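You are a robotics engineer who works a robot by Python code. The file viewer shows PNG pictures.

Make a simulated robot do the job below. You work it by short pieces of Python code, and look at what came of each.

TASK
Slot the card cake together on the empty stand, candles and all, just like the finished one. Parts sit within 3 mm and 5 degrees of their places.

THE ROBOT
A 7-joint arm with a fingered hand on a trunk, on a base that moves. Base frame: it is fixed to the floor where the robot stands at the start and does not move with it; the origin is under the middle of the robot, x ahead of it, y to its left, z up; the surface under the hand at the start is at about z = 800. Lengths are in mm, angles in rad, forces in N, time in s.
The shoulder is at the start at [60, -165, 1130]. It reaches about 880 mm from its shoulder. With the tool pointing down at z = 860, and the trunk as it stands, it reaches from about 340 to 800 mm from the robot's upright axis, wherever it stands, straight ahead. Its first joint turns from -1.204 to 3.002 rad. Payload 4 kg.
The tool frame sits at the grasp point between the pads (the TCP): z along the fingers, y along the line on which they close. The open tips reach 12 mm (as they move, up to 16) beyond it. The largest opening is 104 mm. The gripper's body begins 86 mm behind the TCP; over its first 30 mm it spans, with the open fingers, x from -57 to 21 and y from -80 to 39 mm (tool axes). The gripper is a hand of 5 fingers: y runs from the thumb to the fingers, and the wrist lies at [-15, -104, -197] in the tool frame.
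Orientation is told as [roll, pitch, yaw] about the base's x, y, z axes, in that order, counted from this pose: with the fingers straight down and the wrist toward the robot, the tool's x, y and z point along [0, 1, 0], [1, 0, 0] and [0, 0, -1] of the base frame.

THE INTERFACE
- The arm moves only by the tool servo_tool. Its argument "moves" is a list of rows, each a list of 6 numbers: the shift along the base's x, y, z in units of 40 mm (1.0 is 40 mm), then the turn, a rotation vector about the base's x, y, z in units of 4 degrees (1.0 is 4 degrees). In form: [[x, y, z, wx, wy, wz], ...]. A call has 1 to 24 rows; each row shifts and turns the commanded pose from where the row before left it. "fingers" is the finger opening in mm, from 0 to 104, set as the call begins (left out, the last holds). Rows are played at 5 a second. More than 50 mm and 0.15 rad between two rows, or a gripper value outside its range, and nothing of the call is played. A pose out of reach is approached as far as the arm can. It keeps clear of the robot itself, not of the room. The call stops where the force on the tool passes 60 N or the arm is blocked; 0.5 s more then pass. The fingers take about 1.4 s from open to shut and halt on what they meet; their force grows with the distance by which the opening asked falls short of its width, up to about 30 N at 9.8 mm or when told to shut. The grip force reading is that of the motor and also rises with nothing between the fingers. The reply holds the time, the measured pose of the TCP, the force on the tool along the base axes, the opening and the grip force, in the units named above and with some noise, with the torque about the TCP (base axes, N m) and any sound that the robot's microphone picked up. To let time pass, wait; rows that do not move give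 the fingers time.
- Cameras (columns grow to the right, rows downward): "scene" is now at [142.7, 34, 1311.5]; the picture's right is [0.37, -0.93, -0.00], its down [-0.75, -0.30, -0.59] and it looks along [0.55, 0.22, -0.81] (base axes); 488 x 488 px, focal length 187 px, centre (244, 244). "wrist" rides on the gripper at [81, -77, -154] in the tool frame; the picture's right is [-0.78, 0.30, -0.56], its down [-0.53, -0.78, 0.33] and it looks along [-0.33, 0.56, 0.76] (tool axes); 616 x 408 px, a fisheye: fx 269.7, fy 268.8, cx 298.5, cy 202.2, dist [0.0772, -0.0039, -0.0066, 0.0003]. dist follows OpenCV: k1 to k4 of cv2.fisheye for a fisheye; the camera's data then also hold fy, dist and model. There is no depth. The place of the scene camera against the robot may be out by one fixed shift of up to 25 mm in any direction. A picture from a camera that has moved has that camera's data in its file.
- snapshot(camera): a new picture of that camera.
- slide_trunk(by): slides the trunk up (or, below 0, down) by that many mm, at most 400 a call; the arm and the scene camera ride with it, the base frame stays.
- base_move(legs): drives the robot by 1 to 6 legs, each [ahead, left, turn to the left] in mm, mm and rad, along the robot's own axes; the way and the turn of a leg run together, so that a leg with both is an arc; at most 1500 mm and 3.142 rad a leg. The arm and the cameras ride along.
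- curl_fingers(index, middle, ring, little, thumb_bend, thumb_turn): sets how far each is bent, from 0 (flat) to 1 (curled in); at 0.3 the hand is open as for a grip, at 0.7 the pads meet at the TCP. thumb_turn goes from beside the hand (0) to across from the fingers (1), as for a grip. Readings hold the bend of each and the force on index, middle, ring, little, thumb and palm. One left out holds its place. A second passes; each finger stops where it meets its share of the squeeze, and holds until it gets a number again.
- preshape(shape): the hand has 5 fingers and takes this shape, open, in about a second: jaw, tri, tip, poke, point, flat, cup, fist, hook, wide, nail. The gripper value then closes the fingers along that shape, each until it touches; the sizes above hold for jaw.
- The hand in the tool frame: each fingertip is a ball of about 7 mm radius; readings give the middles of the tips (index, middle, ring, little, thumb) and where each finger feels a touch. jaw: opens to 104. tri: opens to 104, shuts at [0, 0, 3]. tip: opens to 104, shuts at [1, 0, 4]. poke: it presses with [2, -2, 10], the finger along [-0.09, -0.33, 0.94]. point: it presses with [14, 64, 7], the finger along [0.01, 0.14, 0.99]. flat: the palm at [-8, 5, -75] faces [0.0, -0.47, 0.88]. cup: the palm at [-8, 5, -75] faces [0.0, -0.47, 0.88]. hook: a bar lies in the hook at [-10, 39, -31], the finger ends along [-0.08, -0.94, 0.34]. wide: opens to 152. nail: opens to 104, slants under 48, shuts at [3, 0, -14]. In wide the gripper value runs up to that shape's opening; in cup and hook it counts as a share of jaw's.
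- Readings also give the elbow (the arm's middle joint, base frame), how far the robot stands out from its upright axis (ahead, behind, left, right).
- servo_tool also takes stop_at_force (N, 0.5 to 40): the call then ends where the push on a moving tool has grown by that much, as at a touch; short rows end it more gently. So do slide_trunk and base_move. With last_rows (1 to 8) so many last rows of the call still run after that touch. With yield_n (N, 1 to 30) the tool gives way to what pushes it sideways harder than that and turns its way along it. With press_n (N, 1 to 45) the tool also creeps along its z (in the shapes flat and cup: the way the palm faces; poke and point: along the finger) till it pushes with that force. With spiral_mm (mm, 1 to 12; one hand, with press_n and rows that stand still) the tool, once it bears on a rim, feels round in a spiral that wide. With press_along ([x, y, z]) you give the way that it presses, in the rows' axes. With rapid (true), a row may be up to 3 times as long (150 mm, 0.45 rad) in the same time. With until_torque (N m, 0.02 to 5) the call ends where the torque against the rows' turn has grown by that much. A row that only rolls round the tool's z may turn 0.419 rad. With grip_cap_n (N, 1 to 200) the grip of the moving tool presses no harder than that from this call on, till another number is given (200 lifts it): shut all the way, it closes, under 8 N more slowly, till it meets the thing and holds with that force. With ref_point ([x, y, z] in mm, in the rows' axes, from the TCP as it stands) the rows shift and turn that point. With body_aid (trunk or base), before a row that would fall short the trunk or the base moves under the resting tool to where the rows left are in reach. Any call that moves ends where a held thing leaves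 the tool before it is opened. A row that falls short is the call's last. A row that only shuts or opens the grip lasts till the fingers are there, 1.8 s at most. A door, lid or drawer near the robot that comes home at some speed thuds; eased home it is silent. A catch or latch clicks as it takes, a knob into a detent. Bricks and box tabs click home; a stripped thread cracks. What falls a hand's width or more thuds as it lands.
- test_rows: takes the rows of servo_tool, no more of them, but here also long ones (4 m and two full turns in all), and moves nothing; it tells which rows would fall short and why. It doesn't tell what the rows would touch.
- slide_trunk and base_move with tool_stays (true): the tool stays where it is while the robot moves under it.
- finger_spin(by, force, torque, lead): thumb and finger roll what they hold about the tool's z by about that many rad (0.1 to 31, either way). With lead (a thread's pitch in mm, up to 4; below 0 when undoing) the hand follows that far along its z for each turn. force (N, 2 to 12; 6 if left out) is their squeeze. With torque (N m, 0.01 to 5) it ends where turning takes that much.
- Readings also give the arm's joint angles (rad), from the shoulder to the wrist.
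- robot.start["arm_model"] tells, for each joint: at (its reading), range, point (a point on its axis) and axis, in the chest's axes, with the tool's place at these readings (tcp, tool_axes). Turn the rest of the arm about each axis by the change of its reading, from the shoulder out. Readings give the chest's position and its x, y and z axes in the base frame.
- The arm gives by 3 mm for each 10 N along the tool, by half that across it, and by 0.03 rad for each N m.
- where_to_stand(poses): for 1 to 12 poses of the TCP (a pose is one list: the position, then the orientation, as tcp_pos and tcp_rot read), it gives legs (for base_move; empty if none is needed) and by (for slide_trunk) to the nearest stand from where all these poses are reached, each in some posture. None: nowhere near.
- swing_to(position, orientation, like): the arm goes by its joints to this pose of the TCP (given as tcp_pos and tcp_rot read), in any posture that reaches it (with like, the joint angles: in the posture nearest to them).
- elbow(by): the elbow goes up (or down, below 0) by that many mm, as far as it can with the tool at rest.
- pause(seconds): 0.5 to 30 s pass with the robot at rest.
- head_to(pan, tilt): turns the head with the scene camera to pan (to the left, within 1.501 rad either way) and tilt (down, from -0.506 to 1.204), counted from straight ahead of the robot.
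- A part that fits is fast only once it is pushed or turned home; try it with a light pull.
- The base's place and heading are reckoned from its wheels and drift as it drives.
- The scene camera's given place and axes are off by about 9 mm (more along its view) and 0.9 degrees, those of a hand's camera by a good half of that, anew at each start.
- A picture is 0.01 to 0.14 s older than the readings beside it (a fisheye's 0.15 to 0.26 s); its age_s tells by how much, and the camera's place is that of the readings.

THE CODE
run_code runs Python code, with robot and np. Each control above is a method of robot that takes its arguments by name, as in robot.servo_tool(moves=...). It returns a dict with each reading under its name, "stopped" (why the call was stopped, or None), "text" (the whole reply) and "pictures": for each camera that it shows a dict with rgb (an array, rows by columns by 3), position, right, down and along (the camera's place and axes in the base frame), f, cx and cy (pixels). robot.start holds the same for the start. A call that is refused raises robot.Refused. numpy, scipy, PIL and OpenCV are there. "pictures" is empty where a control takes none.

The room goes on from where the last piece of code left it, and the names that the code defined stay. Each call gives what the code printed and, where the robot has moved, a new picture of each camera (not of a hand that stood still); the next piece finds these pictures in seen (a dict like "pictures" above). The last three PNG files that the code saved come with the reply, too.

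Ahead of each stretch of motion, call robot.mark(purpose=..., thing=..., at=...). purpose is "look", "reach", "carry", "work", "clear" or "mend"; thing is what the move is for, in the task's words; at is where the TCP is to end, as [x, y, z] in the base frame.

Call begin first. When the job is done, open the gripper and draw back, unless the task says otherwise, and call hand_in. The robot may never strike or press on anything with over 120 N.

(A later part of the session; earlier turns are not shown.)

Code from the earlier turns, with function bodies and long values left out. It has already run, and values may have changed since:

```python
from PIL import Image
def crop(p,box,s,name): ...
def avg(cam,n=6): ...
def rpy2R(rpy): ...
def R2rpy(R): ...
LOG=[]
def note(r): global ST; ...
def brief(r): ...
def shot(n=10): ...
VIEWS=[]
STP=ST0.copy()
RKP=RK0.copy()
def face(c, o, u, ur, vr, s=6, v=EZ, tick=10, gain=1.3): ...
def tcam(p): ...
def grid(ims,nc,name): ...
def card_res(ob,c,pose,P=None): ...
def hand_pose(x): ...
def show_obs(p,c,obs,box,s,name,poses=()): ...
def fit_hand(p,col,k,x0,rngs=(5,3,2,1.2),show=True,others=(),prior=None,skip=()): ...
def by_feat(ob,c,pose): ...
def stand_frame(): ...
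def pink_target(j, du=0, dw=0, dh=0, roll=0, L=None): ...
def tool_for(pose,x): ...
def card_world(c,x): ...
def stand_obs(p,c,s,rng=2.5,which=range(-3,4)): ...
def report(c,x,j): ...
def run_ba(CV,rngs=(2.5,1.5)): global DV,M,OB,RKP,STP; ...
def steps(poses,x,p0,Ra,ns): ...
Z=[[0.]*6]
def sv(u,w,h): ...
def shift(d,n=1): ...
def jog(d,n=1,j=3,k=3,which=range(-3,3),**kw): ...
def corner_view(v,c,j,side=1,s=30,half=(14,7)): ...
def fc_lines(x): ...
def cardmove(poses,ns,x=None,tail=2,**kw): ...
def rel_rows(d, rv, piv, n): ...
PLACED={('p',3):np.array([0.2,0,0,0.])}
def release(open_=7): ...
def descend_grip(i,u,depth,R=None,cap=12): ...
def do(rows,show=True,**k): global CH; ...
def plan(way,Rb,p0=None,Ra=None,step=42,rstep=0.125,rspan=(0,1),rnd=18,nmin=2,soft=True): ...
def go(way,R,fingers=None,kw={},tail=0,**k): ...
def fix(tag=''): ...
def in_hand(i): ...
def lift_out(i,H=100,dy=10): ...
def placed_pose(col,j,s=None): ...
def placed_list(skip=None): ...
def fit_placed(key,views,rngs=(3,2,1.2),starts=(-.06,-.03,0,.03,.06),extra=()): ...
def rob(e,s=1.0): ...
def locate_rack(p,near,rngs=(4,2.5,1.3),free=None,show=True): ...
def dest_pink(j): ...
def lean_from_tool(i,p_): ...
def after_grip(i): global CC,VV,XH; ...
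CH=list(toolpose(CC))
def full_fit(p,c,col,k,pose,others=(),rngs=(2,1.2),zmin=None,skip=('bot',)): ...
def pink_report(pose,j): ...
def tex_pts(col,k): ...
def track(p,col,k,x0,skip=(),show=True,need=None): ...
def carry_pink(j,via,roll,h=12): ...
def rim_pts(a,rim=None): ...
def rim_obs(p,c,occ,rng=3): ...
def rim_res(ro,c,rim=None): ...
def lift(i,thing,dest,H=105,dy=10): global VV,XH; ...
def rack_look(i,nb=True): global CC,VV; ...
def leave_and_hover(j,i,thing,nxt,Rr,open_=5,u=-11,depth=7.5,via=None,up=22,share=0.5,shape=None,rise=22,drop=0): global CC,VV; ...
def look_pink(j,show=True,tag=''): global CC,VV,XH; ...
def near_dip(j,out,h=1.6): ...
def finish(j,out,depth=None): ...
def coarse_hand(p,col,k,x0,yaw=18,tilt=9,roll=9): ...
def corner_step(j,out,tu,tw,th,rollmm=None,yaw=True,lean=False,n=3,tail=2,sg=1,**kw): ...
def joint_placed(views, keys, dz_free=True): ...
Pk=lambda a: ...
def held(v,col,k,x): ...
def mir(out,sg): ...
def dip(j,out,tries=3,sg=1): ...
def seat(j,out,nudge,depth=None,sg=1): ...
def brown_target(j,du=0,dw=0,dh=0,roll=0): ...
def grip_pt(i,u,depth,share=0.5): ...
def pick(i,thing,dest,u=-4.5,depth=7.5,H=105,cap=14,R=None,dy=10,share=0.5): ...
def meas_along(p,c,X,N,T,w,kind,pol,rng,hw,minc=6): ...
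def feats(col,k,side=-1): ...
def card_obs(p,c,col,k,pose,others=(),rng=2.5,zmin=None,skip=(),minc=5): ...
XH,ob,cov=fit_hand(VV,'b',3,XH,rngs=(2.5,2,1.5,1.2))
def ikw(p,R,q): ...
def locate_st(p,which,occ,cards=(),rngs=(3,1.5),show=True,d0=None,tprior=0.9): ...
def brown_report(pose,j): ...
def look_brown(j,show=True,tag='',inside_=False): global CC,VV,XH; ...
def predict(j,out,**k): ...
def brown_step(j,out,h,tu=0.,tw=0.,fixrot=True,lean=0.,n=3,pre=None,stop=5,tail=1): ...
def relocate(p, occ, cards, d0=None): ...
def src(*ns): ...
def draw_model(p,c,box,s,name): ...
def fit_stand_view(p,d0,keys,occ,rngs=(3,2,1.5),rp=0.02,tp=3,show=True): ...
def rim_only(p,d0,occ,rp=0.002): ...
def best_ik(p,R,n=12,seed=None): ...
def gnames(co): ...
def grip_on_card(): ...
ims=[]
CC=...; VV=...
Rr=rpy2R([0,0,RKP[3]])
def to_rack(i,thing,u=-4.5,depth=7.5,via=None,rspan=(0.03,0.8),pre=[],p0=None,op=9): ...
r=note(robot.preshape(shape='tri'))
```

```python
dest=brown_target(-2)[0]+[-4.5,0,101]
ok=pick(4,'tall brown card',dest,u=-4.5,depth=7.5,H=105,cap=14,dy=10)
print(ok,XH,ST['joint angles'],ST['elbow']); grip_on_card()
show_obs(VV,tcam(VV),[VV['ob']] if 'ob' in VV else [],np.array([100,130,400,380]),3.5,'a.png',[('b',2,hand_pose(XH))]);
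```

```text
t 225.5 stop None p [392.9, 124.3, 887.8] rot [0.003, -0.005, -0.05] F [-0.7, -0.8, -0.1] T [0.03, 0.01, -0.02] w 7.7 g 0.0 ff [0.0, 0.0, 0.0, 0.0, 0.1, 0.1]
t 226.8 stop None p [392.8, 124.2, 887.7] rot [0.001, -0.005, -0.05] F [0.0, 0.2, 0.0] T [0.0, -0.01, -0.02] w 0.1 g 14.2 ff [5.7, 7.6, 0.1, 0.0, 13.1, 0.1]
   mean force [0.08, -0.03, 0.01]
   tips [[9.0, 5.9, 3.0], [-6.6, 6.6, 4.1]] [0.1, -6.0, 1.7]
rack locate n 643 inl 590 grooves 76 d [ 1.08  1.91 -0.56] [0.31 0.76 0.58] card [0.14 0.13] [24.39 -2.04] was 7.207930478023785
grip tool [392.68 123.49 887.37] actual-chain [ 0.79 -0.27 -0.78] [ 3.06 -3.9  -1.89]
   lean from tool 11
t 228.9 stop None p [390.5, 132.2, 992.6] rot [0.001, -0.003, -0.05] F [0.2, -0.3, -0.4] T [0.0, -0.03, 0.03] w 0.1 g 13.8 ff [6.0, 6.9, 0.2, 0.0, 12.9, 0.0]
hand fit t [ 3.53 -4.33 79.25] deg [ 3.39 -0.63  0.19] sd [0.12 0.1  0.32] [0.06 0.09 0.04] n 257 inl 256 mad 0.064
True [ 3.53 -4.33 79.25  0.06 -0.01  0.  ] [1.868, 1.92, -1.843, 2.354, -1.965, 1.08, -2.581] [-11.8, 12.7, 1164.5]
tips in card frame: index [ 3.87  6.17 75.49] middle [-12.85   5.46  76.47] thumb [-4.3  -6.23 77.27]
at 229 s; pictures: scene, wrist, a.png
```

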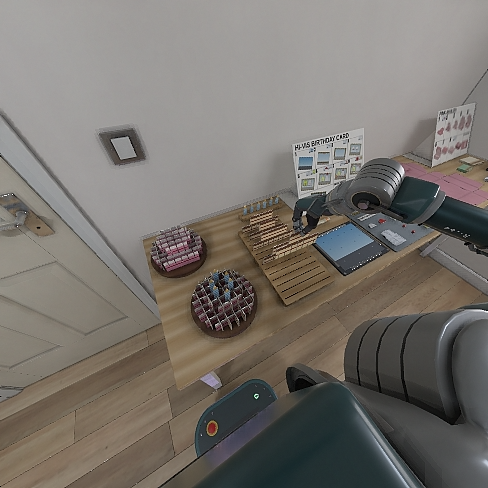

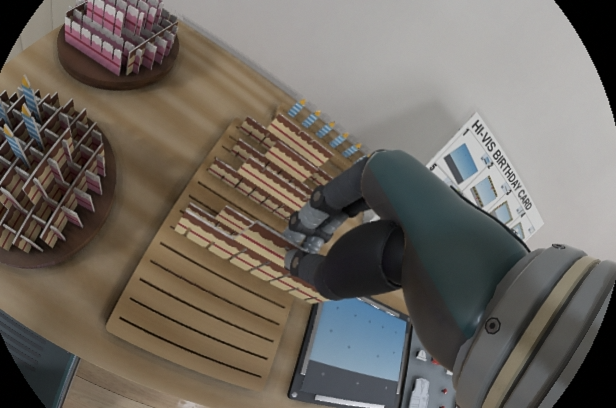

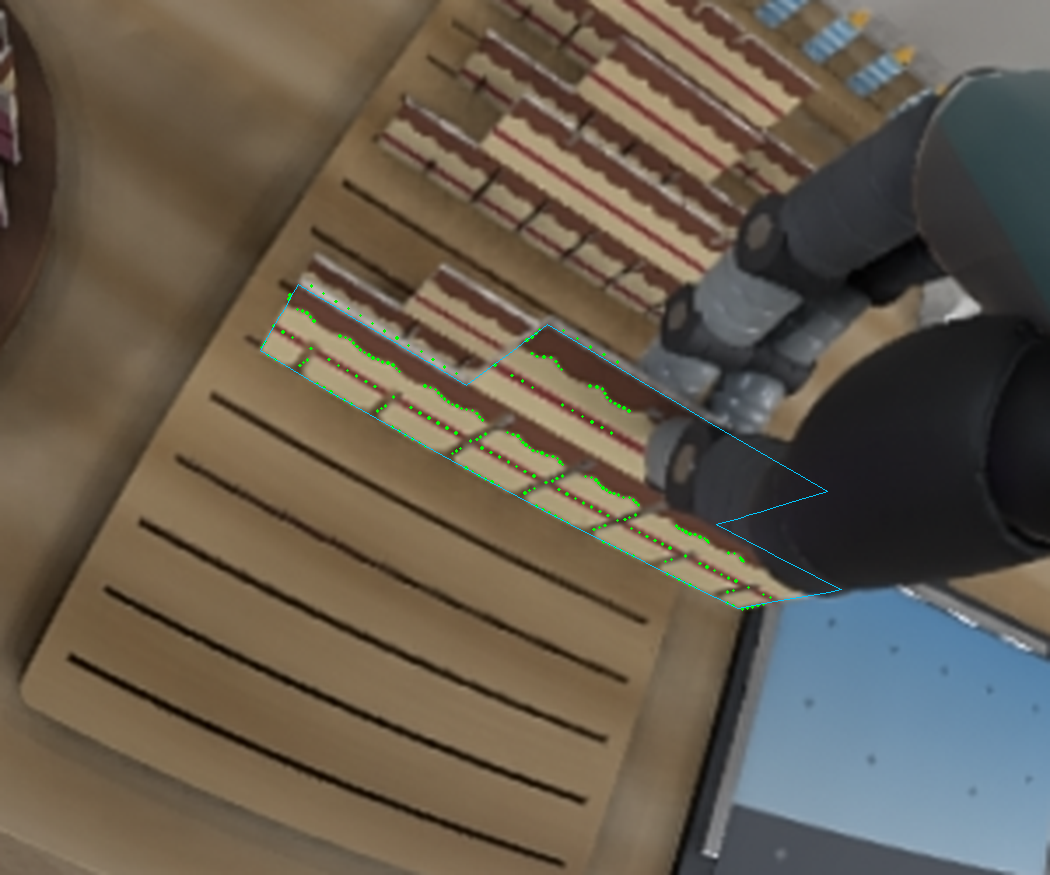

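```python
def carry_brown(j,thing,via,h=95,rspan=(0.05,0.8),dw=0.,du=0.):
    pT,RTl=tool_for(brown_target(j,du,dw,h),XH); print(pT,R2rpy(RTl))
    rows=plan(via+[pT+[0,-25,12],pT],RTl,rspan=rspan,rnd=16)
    tt=robot.test_rows(moves=rows)['text'].split('\n')[0]; print(len(rows),tt)
    if not tt.startswith('every'): return None
    robot.mark(purpose='carry',thing=thing,at=list(map(float,pT-[0,0,h-20])))
    r=do(rows); print(r['joint angles'])
    out=look_brown(j,tag='hover'); return out
def show_brown(j,box=(60,120,400,408),s=3.4):
    draw_model(VV,CC,box,s,'a.png'); show_obs(VV,CC,[VV['ob']],np.array(box),s,'b.png',[('b',abs(j),card_world(CC,XH))])
out=carry_brown(-2,'tall brown card',[[540,240,1008]],dw=1.0)
show_brown(-2)
```

```text
[635.22 413.54 994.17] [ 0.01 -0.06 -1.6 ]
19 every row is in reach
t 233.8 stop None p [633.3, 412.7, 991.5] rot [0.011, -0.061, -1.6] F [-0.7, 0.3, 0.0] T [-0.03, 0.0, 0.02] w 0.1 g 14.0 ff [5.8, 6.5, 0.0, 0.0, 12.5, 0.0]
[1.81, 0.154, -2.044, 1.189, -1.593, 1.847, -0.621]
locate rim 29 mad 0.07 cards [22, 0, 182, 247, 223, 98, 39, 32, 38] mad 0.08 d [ 0.63 -0.08 -0.67] [0.3  2.52 0.55]
hover tool [633.58 413.99 991.72] act-chain [-1.64  0.45 -2.45] in hand deg [ 3.59 -0.8   0.87] z 79.3 n 263 inl 1.00 sdz 0.20
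far end (u,w,h) [-1.56  1.14 92.28]  near end [-1.55 -0.03 92.62]  lean deg 0.04
at 234 s; pictures: scene, wrist, a.png, b.png
```

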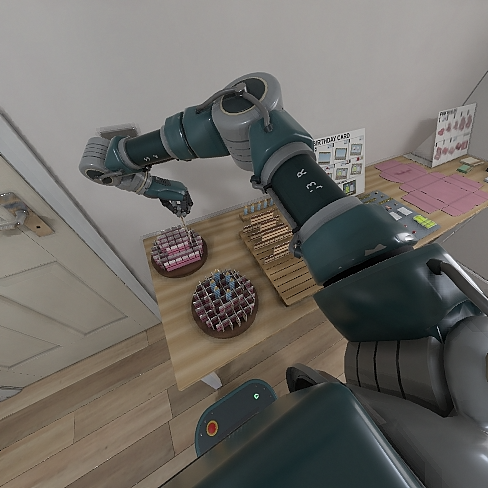

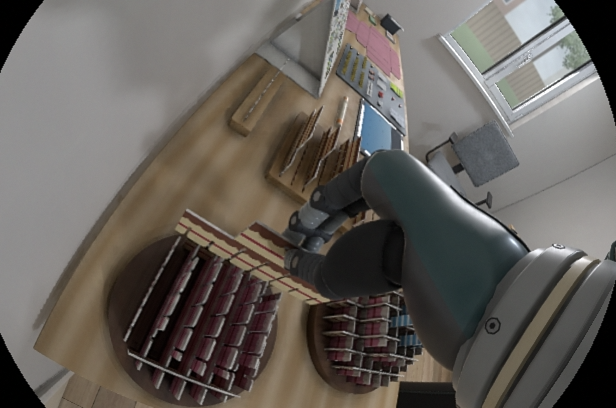

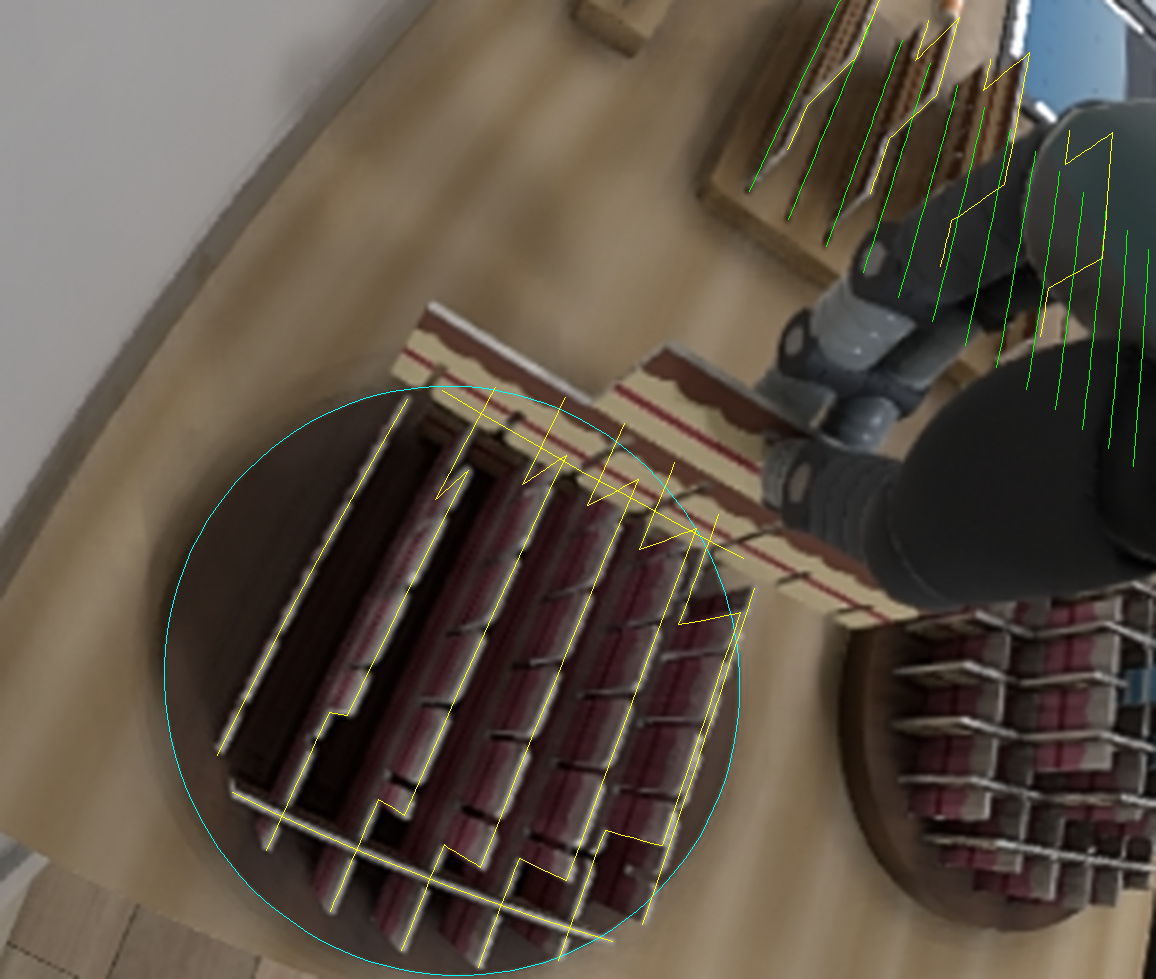

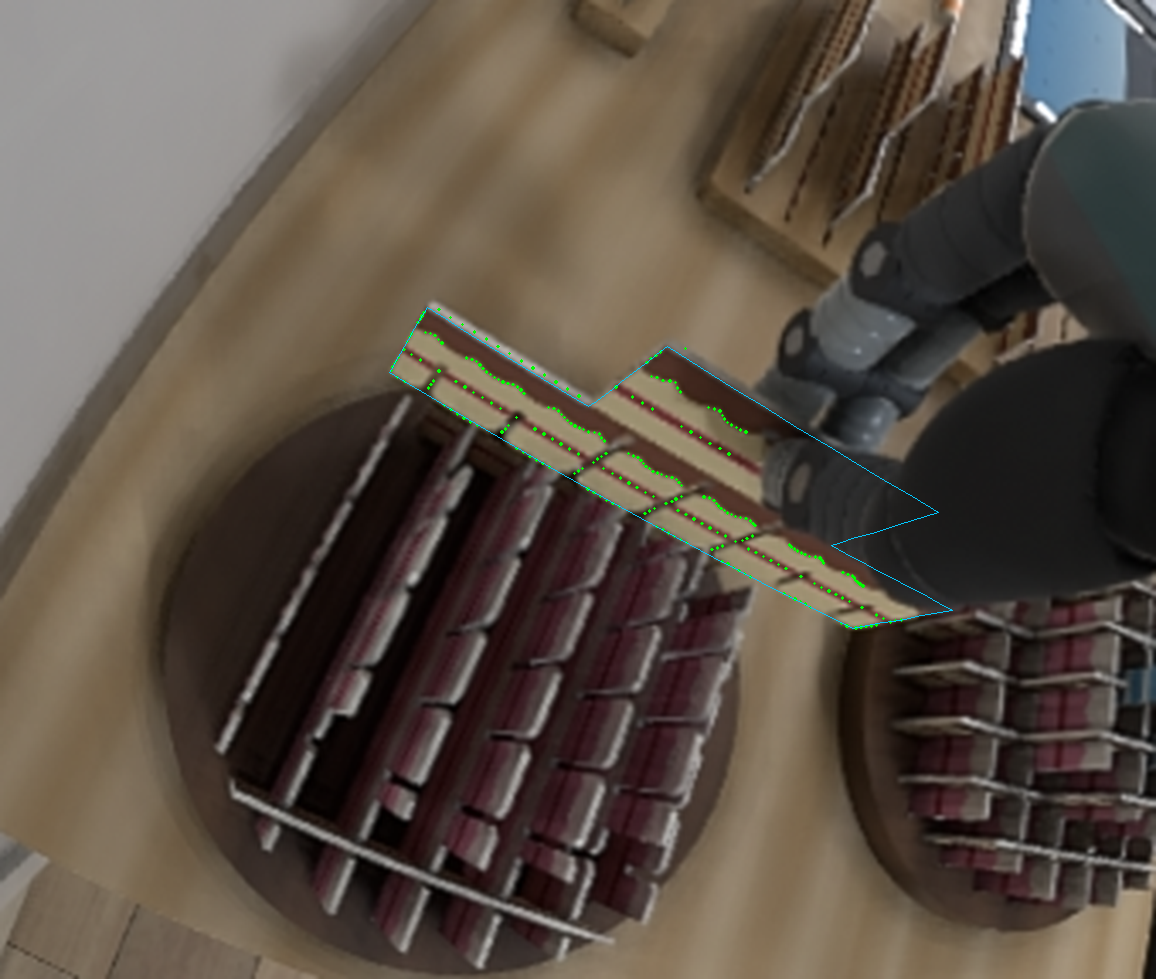

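```python
r=brown_step(-2,out,52,tu=0.0,tw=0.0,lean=0.0,n=1,pre=90,stop=2.5,tail=1)
out=look_brown(-2,tag='upper'); show_brown(-2)
```

```text
t 236.2 stop None p [637.5, 414.2, 953.7] rot [0.016, -0.063, -1.594] F [-0.2, 0.5, -0.4] T [-0.03, 0.0, 0.0] w 0.1 g 14.4 ff [5.8, 6.4, 0.0, 0.0, 12.5, 0.0]
locate rim 16 mad 0.10 cards [19, 0, 208, 247, 118, 88, 28, 0, 35] mad 0.08 d [ 0.08  0.93 -0.31] [-1.65  1.23 -0.25]
upper tool [636.64 414.15 952.08] act-chain [ 0.02  0.14 -1.63] in hand deg [ 3.71 -0.82  0.89] z 79.6 n 203 inl 1.00 sdz 0.26
far end (u,w,h) [ 1.86  0.62 52.81]  near end [ 1.86  0.31 52.38]  lean deg 0.03
at 236 s; pictures: scene, wrist, a.png, b.png
```

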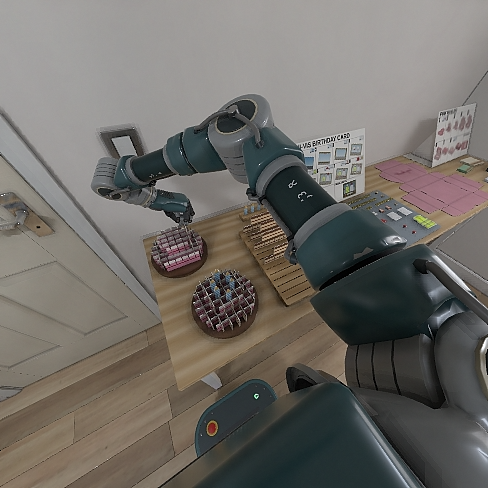

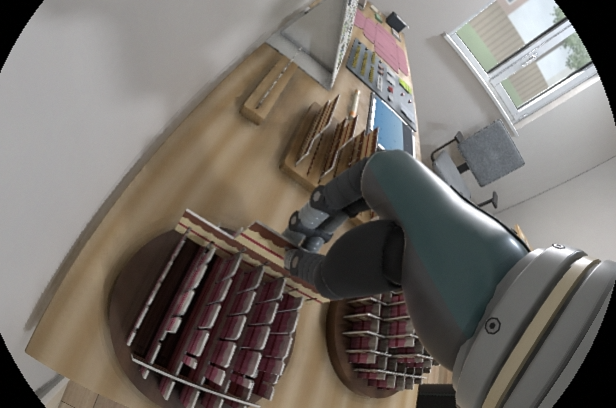

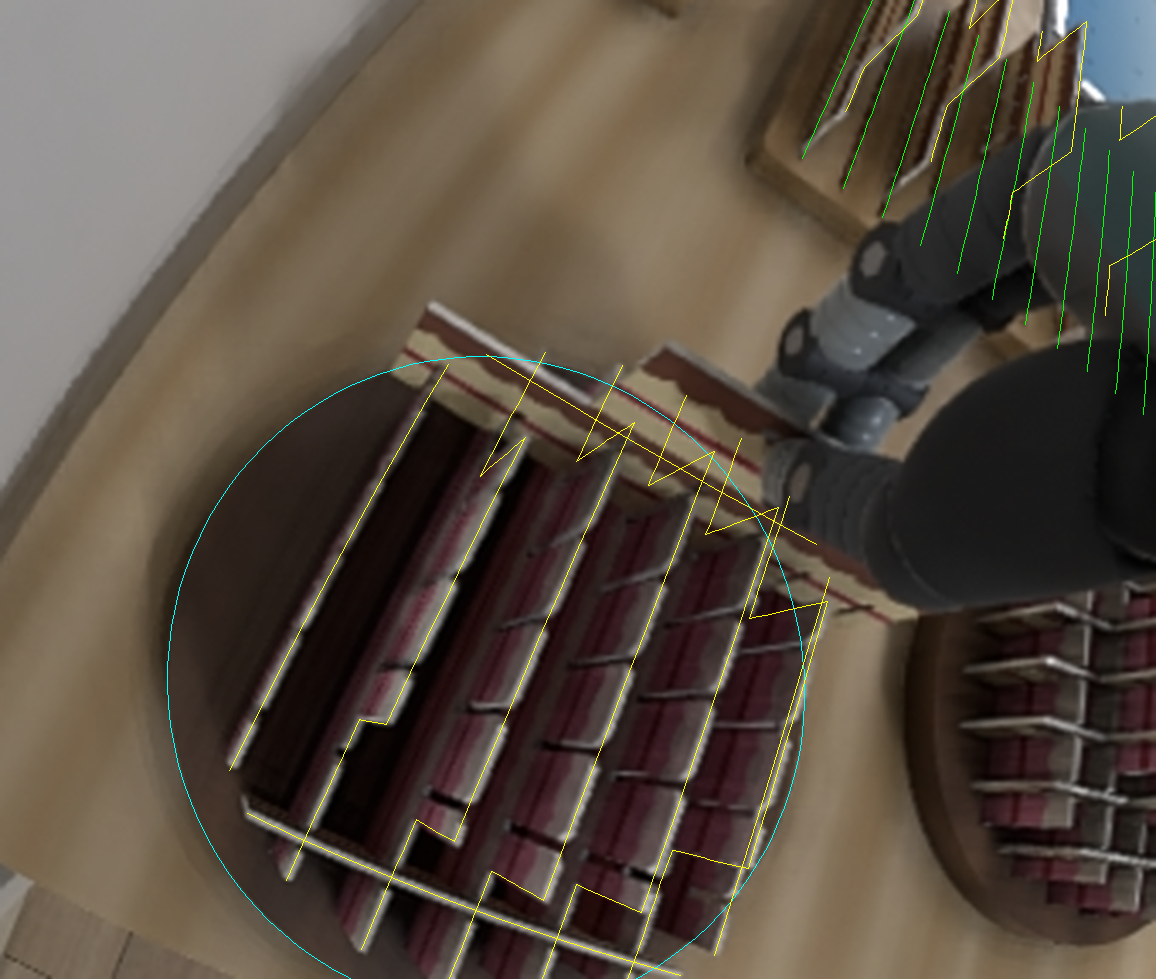

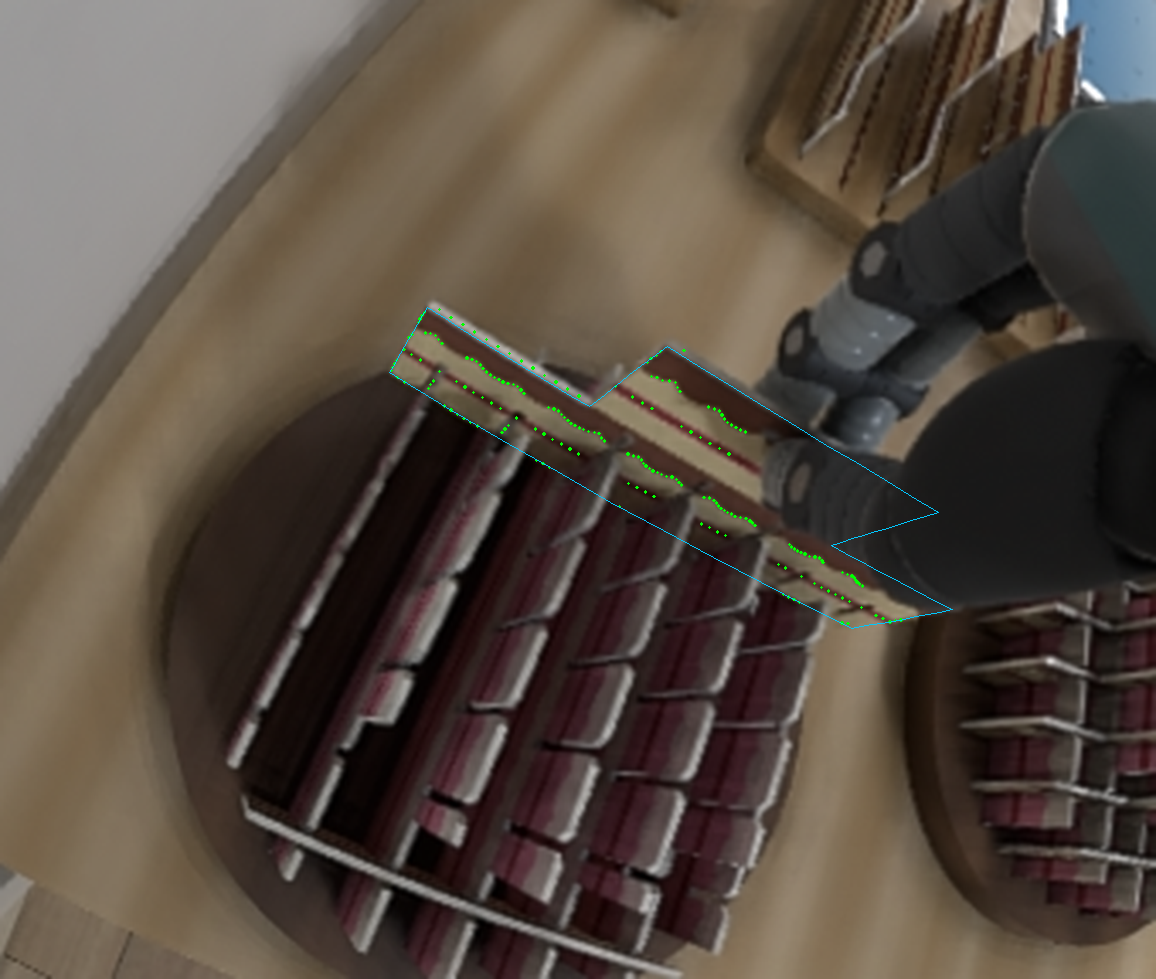

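```python
r=brown_step(-2,out,20,tu=0.2,tw=0.1,lean=0.0,n=1,pre=50,stop=2.5,tail=2)
out=look_brown(-2,tag='meshed'); show_brown(-2); grip_on_card()
```

```text
t 238.4 stop stopped in row 8: the force on the tool changed by as much as was asked; the commanded pose now lies on the row's line, as far along as the tool got p [635.1, 414.2, 921.0] rot [0.014, -0.065, -1.592] F [-0.2, 0.1, 0.6] T [-0.03, -0.02, 0.09] w 0.1 g 13.6 ff [0.0, 0.0, 0.0, 0.0, 0.0, 0.0]
   mean force [0.91, -0.71, 3.25]
  coarse search
locate rim 16 mad 0.11 cards [19, 0, 223, 200, 102, 78, 26, 0, 25] mad 0.16 d [-1.29  2.05 -0.53] [ 0.18  0.37 -0.77]
meshed tool [635.23 414.83 920.01] act-chain [ 0.13  0.63 -0.99] in hand deg [-9.4  -2.39  0.16] z 75.5 n 64 inl 0.70 sdz 1.46
far end (u,w,h) [-0.71 14.31 23.26]  near end [-0.64 15.21 27.75]  lean deg -12.95
tips in card frame: index [ 4.84  8.06 71.33] middle [-14.34   5.3   70.48] thumb [-4.61  1.98 74.68]
at 239 s; pictures: scene, wrist, a.png, b.png
```

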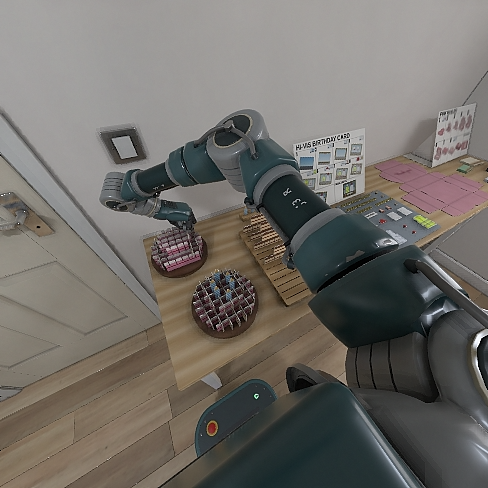

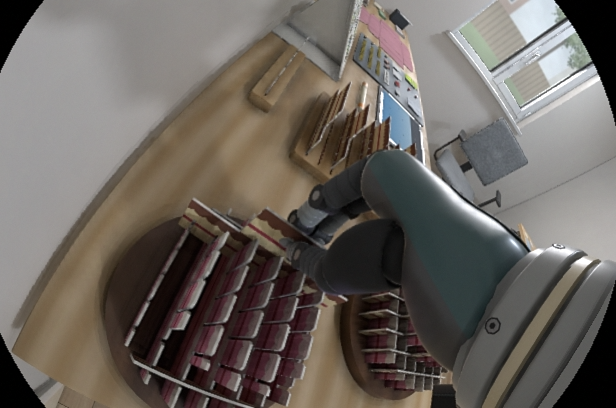

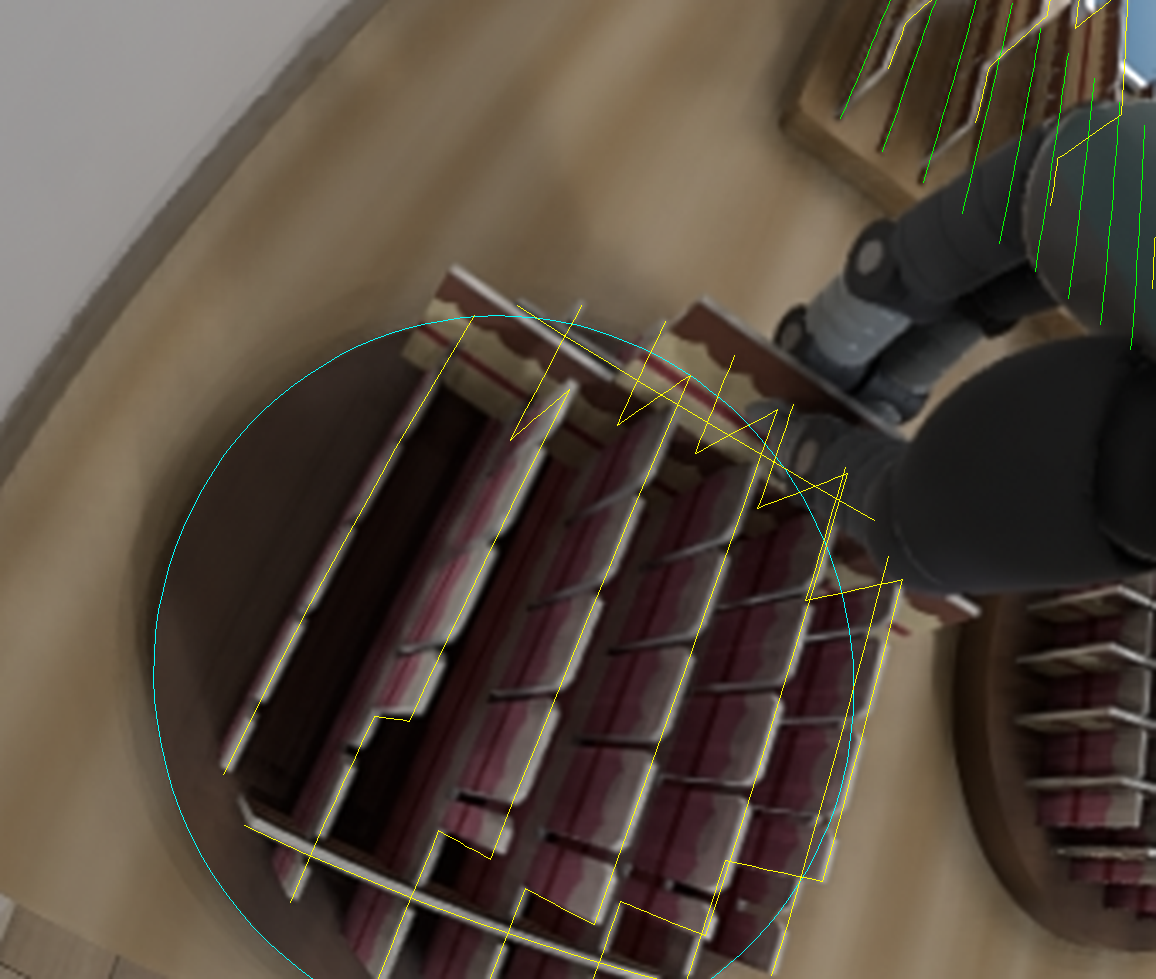

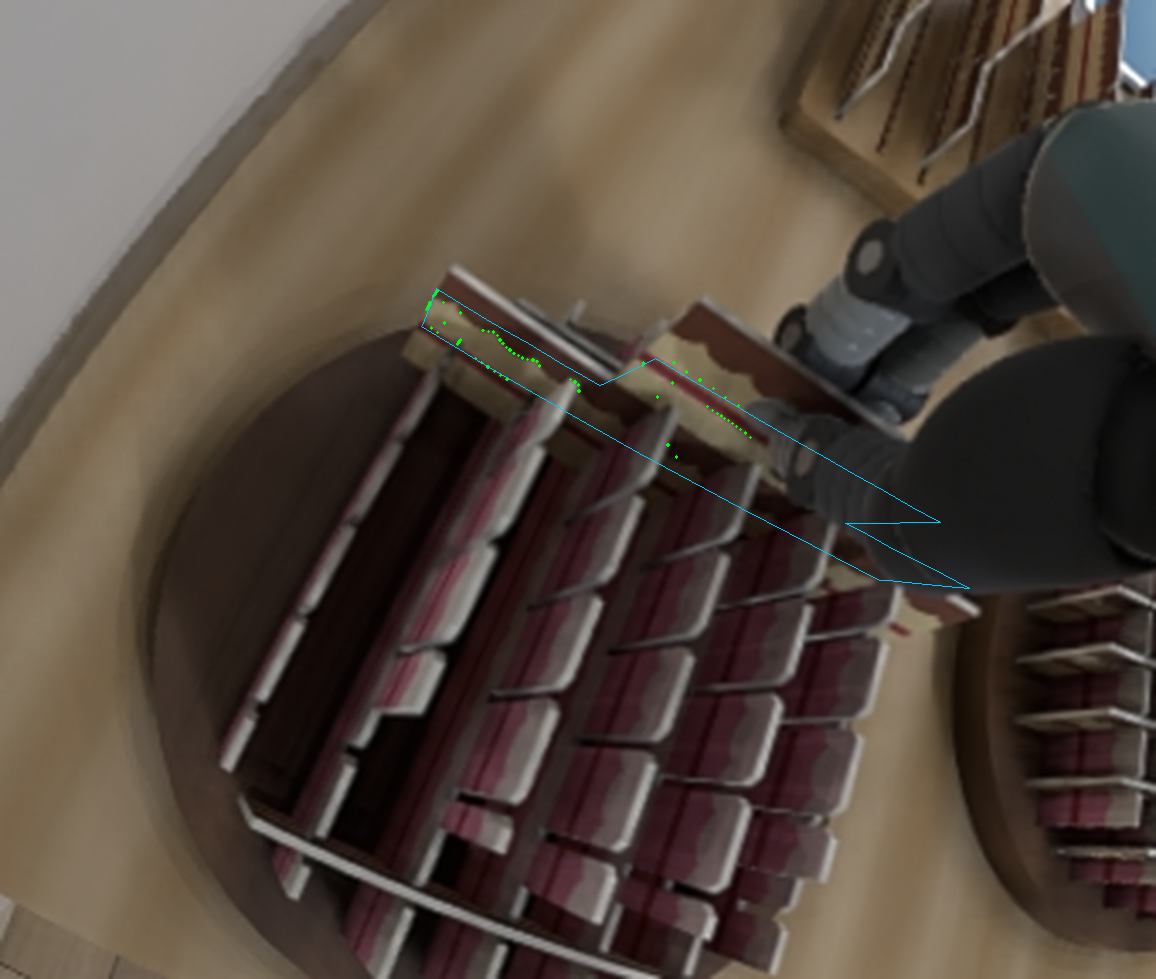

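```python
print(ST['text'])
VS=VV; VP=VIEWS[VV['id']-1]
a=crop(VP,(220,170,370,310),6,'t.png'); b=crop(VS,(220,170,370,310),6,'t.png')
def bright(im,g=1.8): return Image.fromarray(np.clip(np.asarray(im).astype(float)*g,0,255).astype(np.uint8))
grid([bright(a),bright(b)],2,'a.png')
for h in (44,42,40,38,36):
    ps,ob,sd=full_fit(VS,CC,'b',2,brown_target(-2,0,0,h),placed_list(),rngs=(3,2,1.2),zmin=STP[2]+2); e=card_res(ob,CC,ps); print(h,len(e),(np.abs(e)<0.35).sum(),end=' '); brown_report(ps,-2)
print(LOG[-2]['fingertips'],LOG[-2]['bend'])
```

```text
clock: 238.4
tcp_pos: [635.1, 414.2, 921.0]
tcp_rot: [0.014, -0.065, -1.592]
contact_force: [-0.2, 0.1, 0.6]
mean force: [0.91, -0.71, 3.25]
ft_torque: [-0.03, -0.02, 0.09]
width: 0.1
grip_force: 13.6
shape: tri
bend: [0.69, 0.71, 1.0, 1.0, 0.72, 1.0]
finger forces: [0.0, 0.0, 0.0, 0.0, 0.0, 0.0]
fingertips: [[10.5, 7.0, 4.1], [-8.7, 4.3, 4.6], [-25.4, -5.3, -66.0], [-38.2, -5.6, -71.0], [1.2, 0.4, 1.4]]
joint angles: [1.688, 0.122, -2.086, 1.14, -1.653, 1.758, -0.585]
elbow: [417.6, 310.8, 1228.3]
joints allow a turn about the tool's z of: [1.047, -2.094]
trunk travel left (down, up): [-695.0, 215.0]
robot x, y, heading: [17.4, 500.9, -0.007]
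stands out: [649.0, 240.0, 240.0, 271.0]
chest position: [25.1, 499.7, 1200.7]
chest axes: [[1.0, -0.0058, -0.0034], [0.0058, 1.0, 0.0012], [0.0034, -0.0013, 1.0]]
head pan, tilt: [-0.497, 0.85]
stopped in row 8: the force on the tool changed by as much as was asked; the commanded pose now lies on the row's line, as far along as the tool got
44 20 18 far end (u,w,h) [-0.05  2.78 40.48]  near end [-0.01  5.99 41.74]  lean deg -2.50
42 116 109 far end (u,w,h) [-0.07  1.83 29.75]  near end [ 0.22 -7.42 31.49]  lean deg 4.60
40 116 110 far end (u,w,h) [-0.08  1.83 29.76]  near end [ 0.21 -7.42 31.48]  lean deg 4.60
38 116 111 far end (u,w,h) [-0.08  1.84 29.75]  near end [ 0.21 -7.42 31.46]  lean deg 4.60
36 115 109 far end (u,w,h) [-0.07  1.86 29.68]  near end [ 0.22 -7.3  31.29]  lean deg 4.61
[[8.2, 6.3, 4.3], [-8.5, 5.6, 3.1], [-25.4, -5.3, -66.0], [-36.8, -6.4, -70.5], [0.3, -5.8, 2.5]] [0.7, 0.7, 1.0, 1.0, 0.7, 1.0]
at 239 s; pictures: t.png, a.png
```

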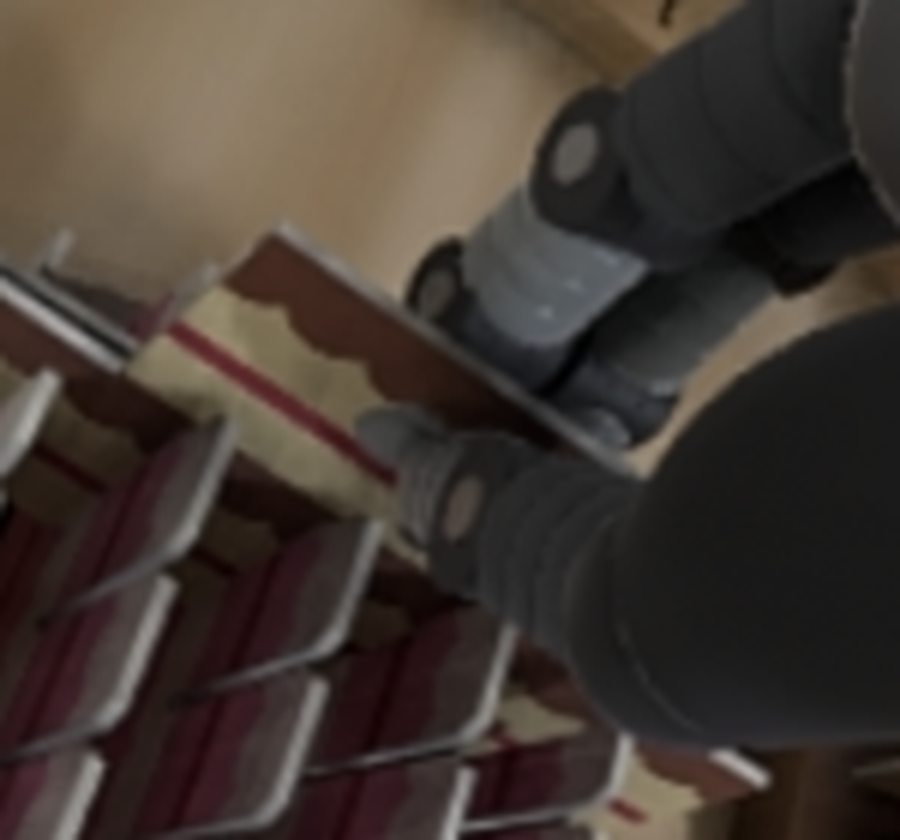

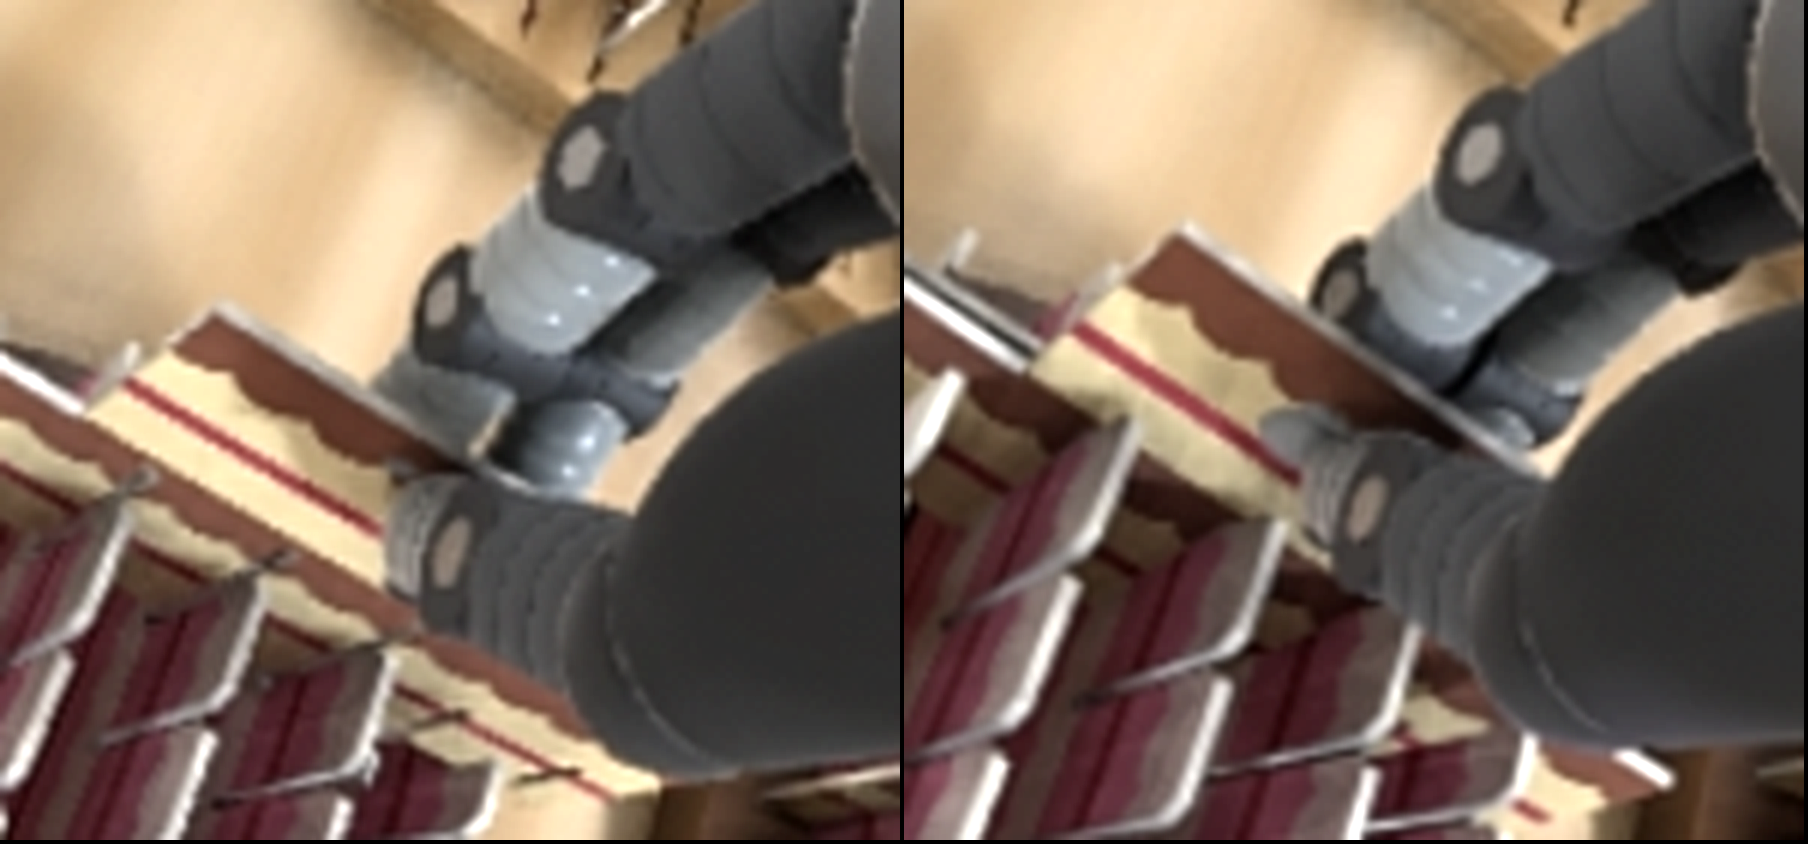

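```python
for l in LOG:
    if l.get('stopped'): print(l['clock'],l['stopped'][:50],l['finger forces'],l['width'],l['contact_force'],l['shape'])
print([ (l['clock'],l['finger forces']) for l in LOG if max(l['finger forces'])==0][:40])
r=note(robot.pause(seconds=1.0)); print(r['text'])
VS2=shot(12); b=crop(VS2,(150,170,370,320),6,'t.png'); bright(b,1.6).save('a.png')
S1=avg('scene',8); crop(S1,(130,190,230,290),9,'b.png');
```

```text
41.7 stopped in row 4: the held thing left the tool; th [0.0, 0.0, 0.0, 0.0, 0.1, 0.1] 0.0 [1.3, -0.1, -0.1] tri
75.9 stopped in row 7: the force on the tool changed by [6.1, 6.3, 0.0, 0.2, 12.0, 0.0] 0.0 [0.1, -0.2, -0.4] tri
193.0 stopped in row 4: the force on the tool changed by [0.0, 0.0, 0.0, 0.0, 0.0, 0.0] 0.1 [-2.2, 0.2, 2.3] tip
238.4 stopped in row 8: the force on the tool changed by [0.0, 0.0, 0.0, 0.0, 0.0, 0.0] 0.1 [-0.2, 0.1, 0.6] tri
[(84.1, [0.0, 0.0, 0.0, 0.0, 0.0, 0.0]), (129.6, [0.0, 0.0, 0.0, 0.0, 0.0, 0.0]), (151.9, [0.0, 0.0, 0.0, 0.0, 0.0, 0.0]), (193.0, [0.0, 0.0, 0.0, 0.0, 0.0, 0.0]), (238.4, [0.0, 0.0, 0.0, 0.0, 0.0, 0.0])]
clock: 243.5
tcp_pos: [635.2, 414.0, 921.5]
tcp_rot: [0.014, -0.065, -1.592]
contact_force: [-1.7, 1.1, 2.5]
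mean force: [-0.19, 0.23, 1.05]
ft_torque: [-0.09, 0.03, 0.11]
width: 0.1
grip_force: 14.0
shape: tri
bend: [0.68, 0.7, 1.0, 1.0, 0.72, 1.0]
finger forces: [0.0, 0.1, 0.0, 0.0, 0.0, 0.0]
fingertips: [[9.7, 7.9, 4.3], [-8.1, 4.5, 4.3], [-25.4, -5.3, -66.0], [-38.2, -5.6, -71.0], [2.7, 0.8, 1.2]]
joint angles: [1.689, 0.122, -2.086, 1.14, -1.653, 1.758, -0.586]
elbow: [417.6, 310.8, 1228.3]
trunk travel left (down, up): [-695.0, 215.0]
robot x, y, heading: [17.4, 500.9, -0.007]
stands out: [649.0, 240.0, 240.0, 271.0]
chest position: [25.0, 499.7, 1200.7]
chest axes: [[1.0, -0.0059, -0.0033], [0.0059, 1.0, 0.0012], [0.0033, -0.0012, 1.0]]
head pan, tilt: [-0.497, 0.85]
scene pos sd [0. 0. 0.] noise 0.7994910594656133
at 245 s; pictures: scene, wrist, t.png, a.png, b.png
```

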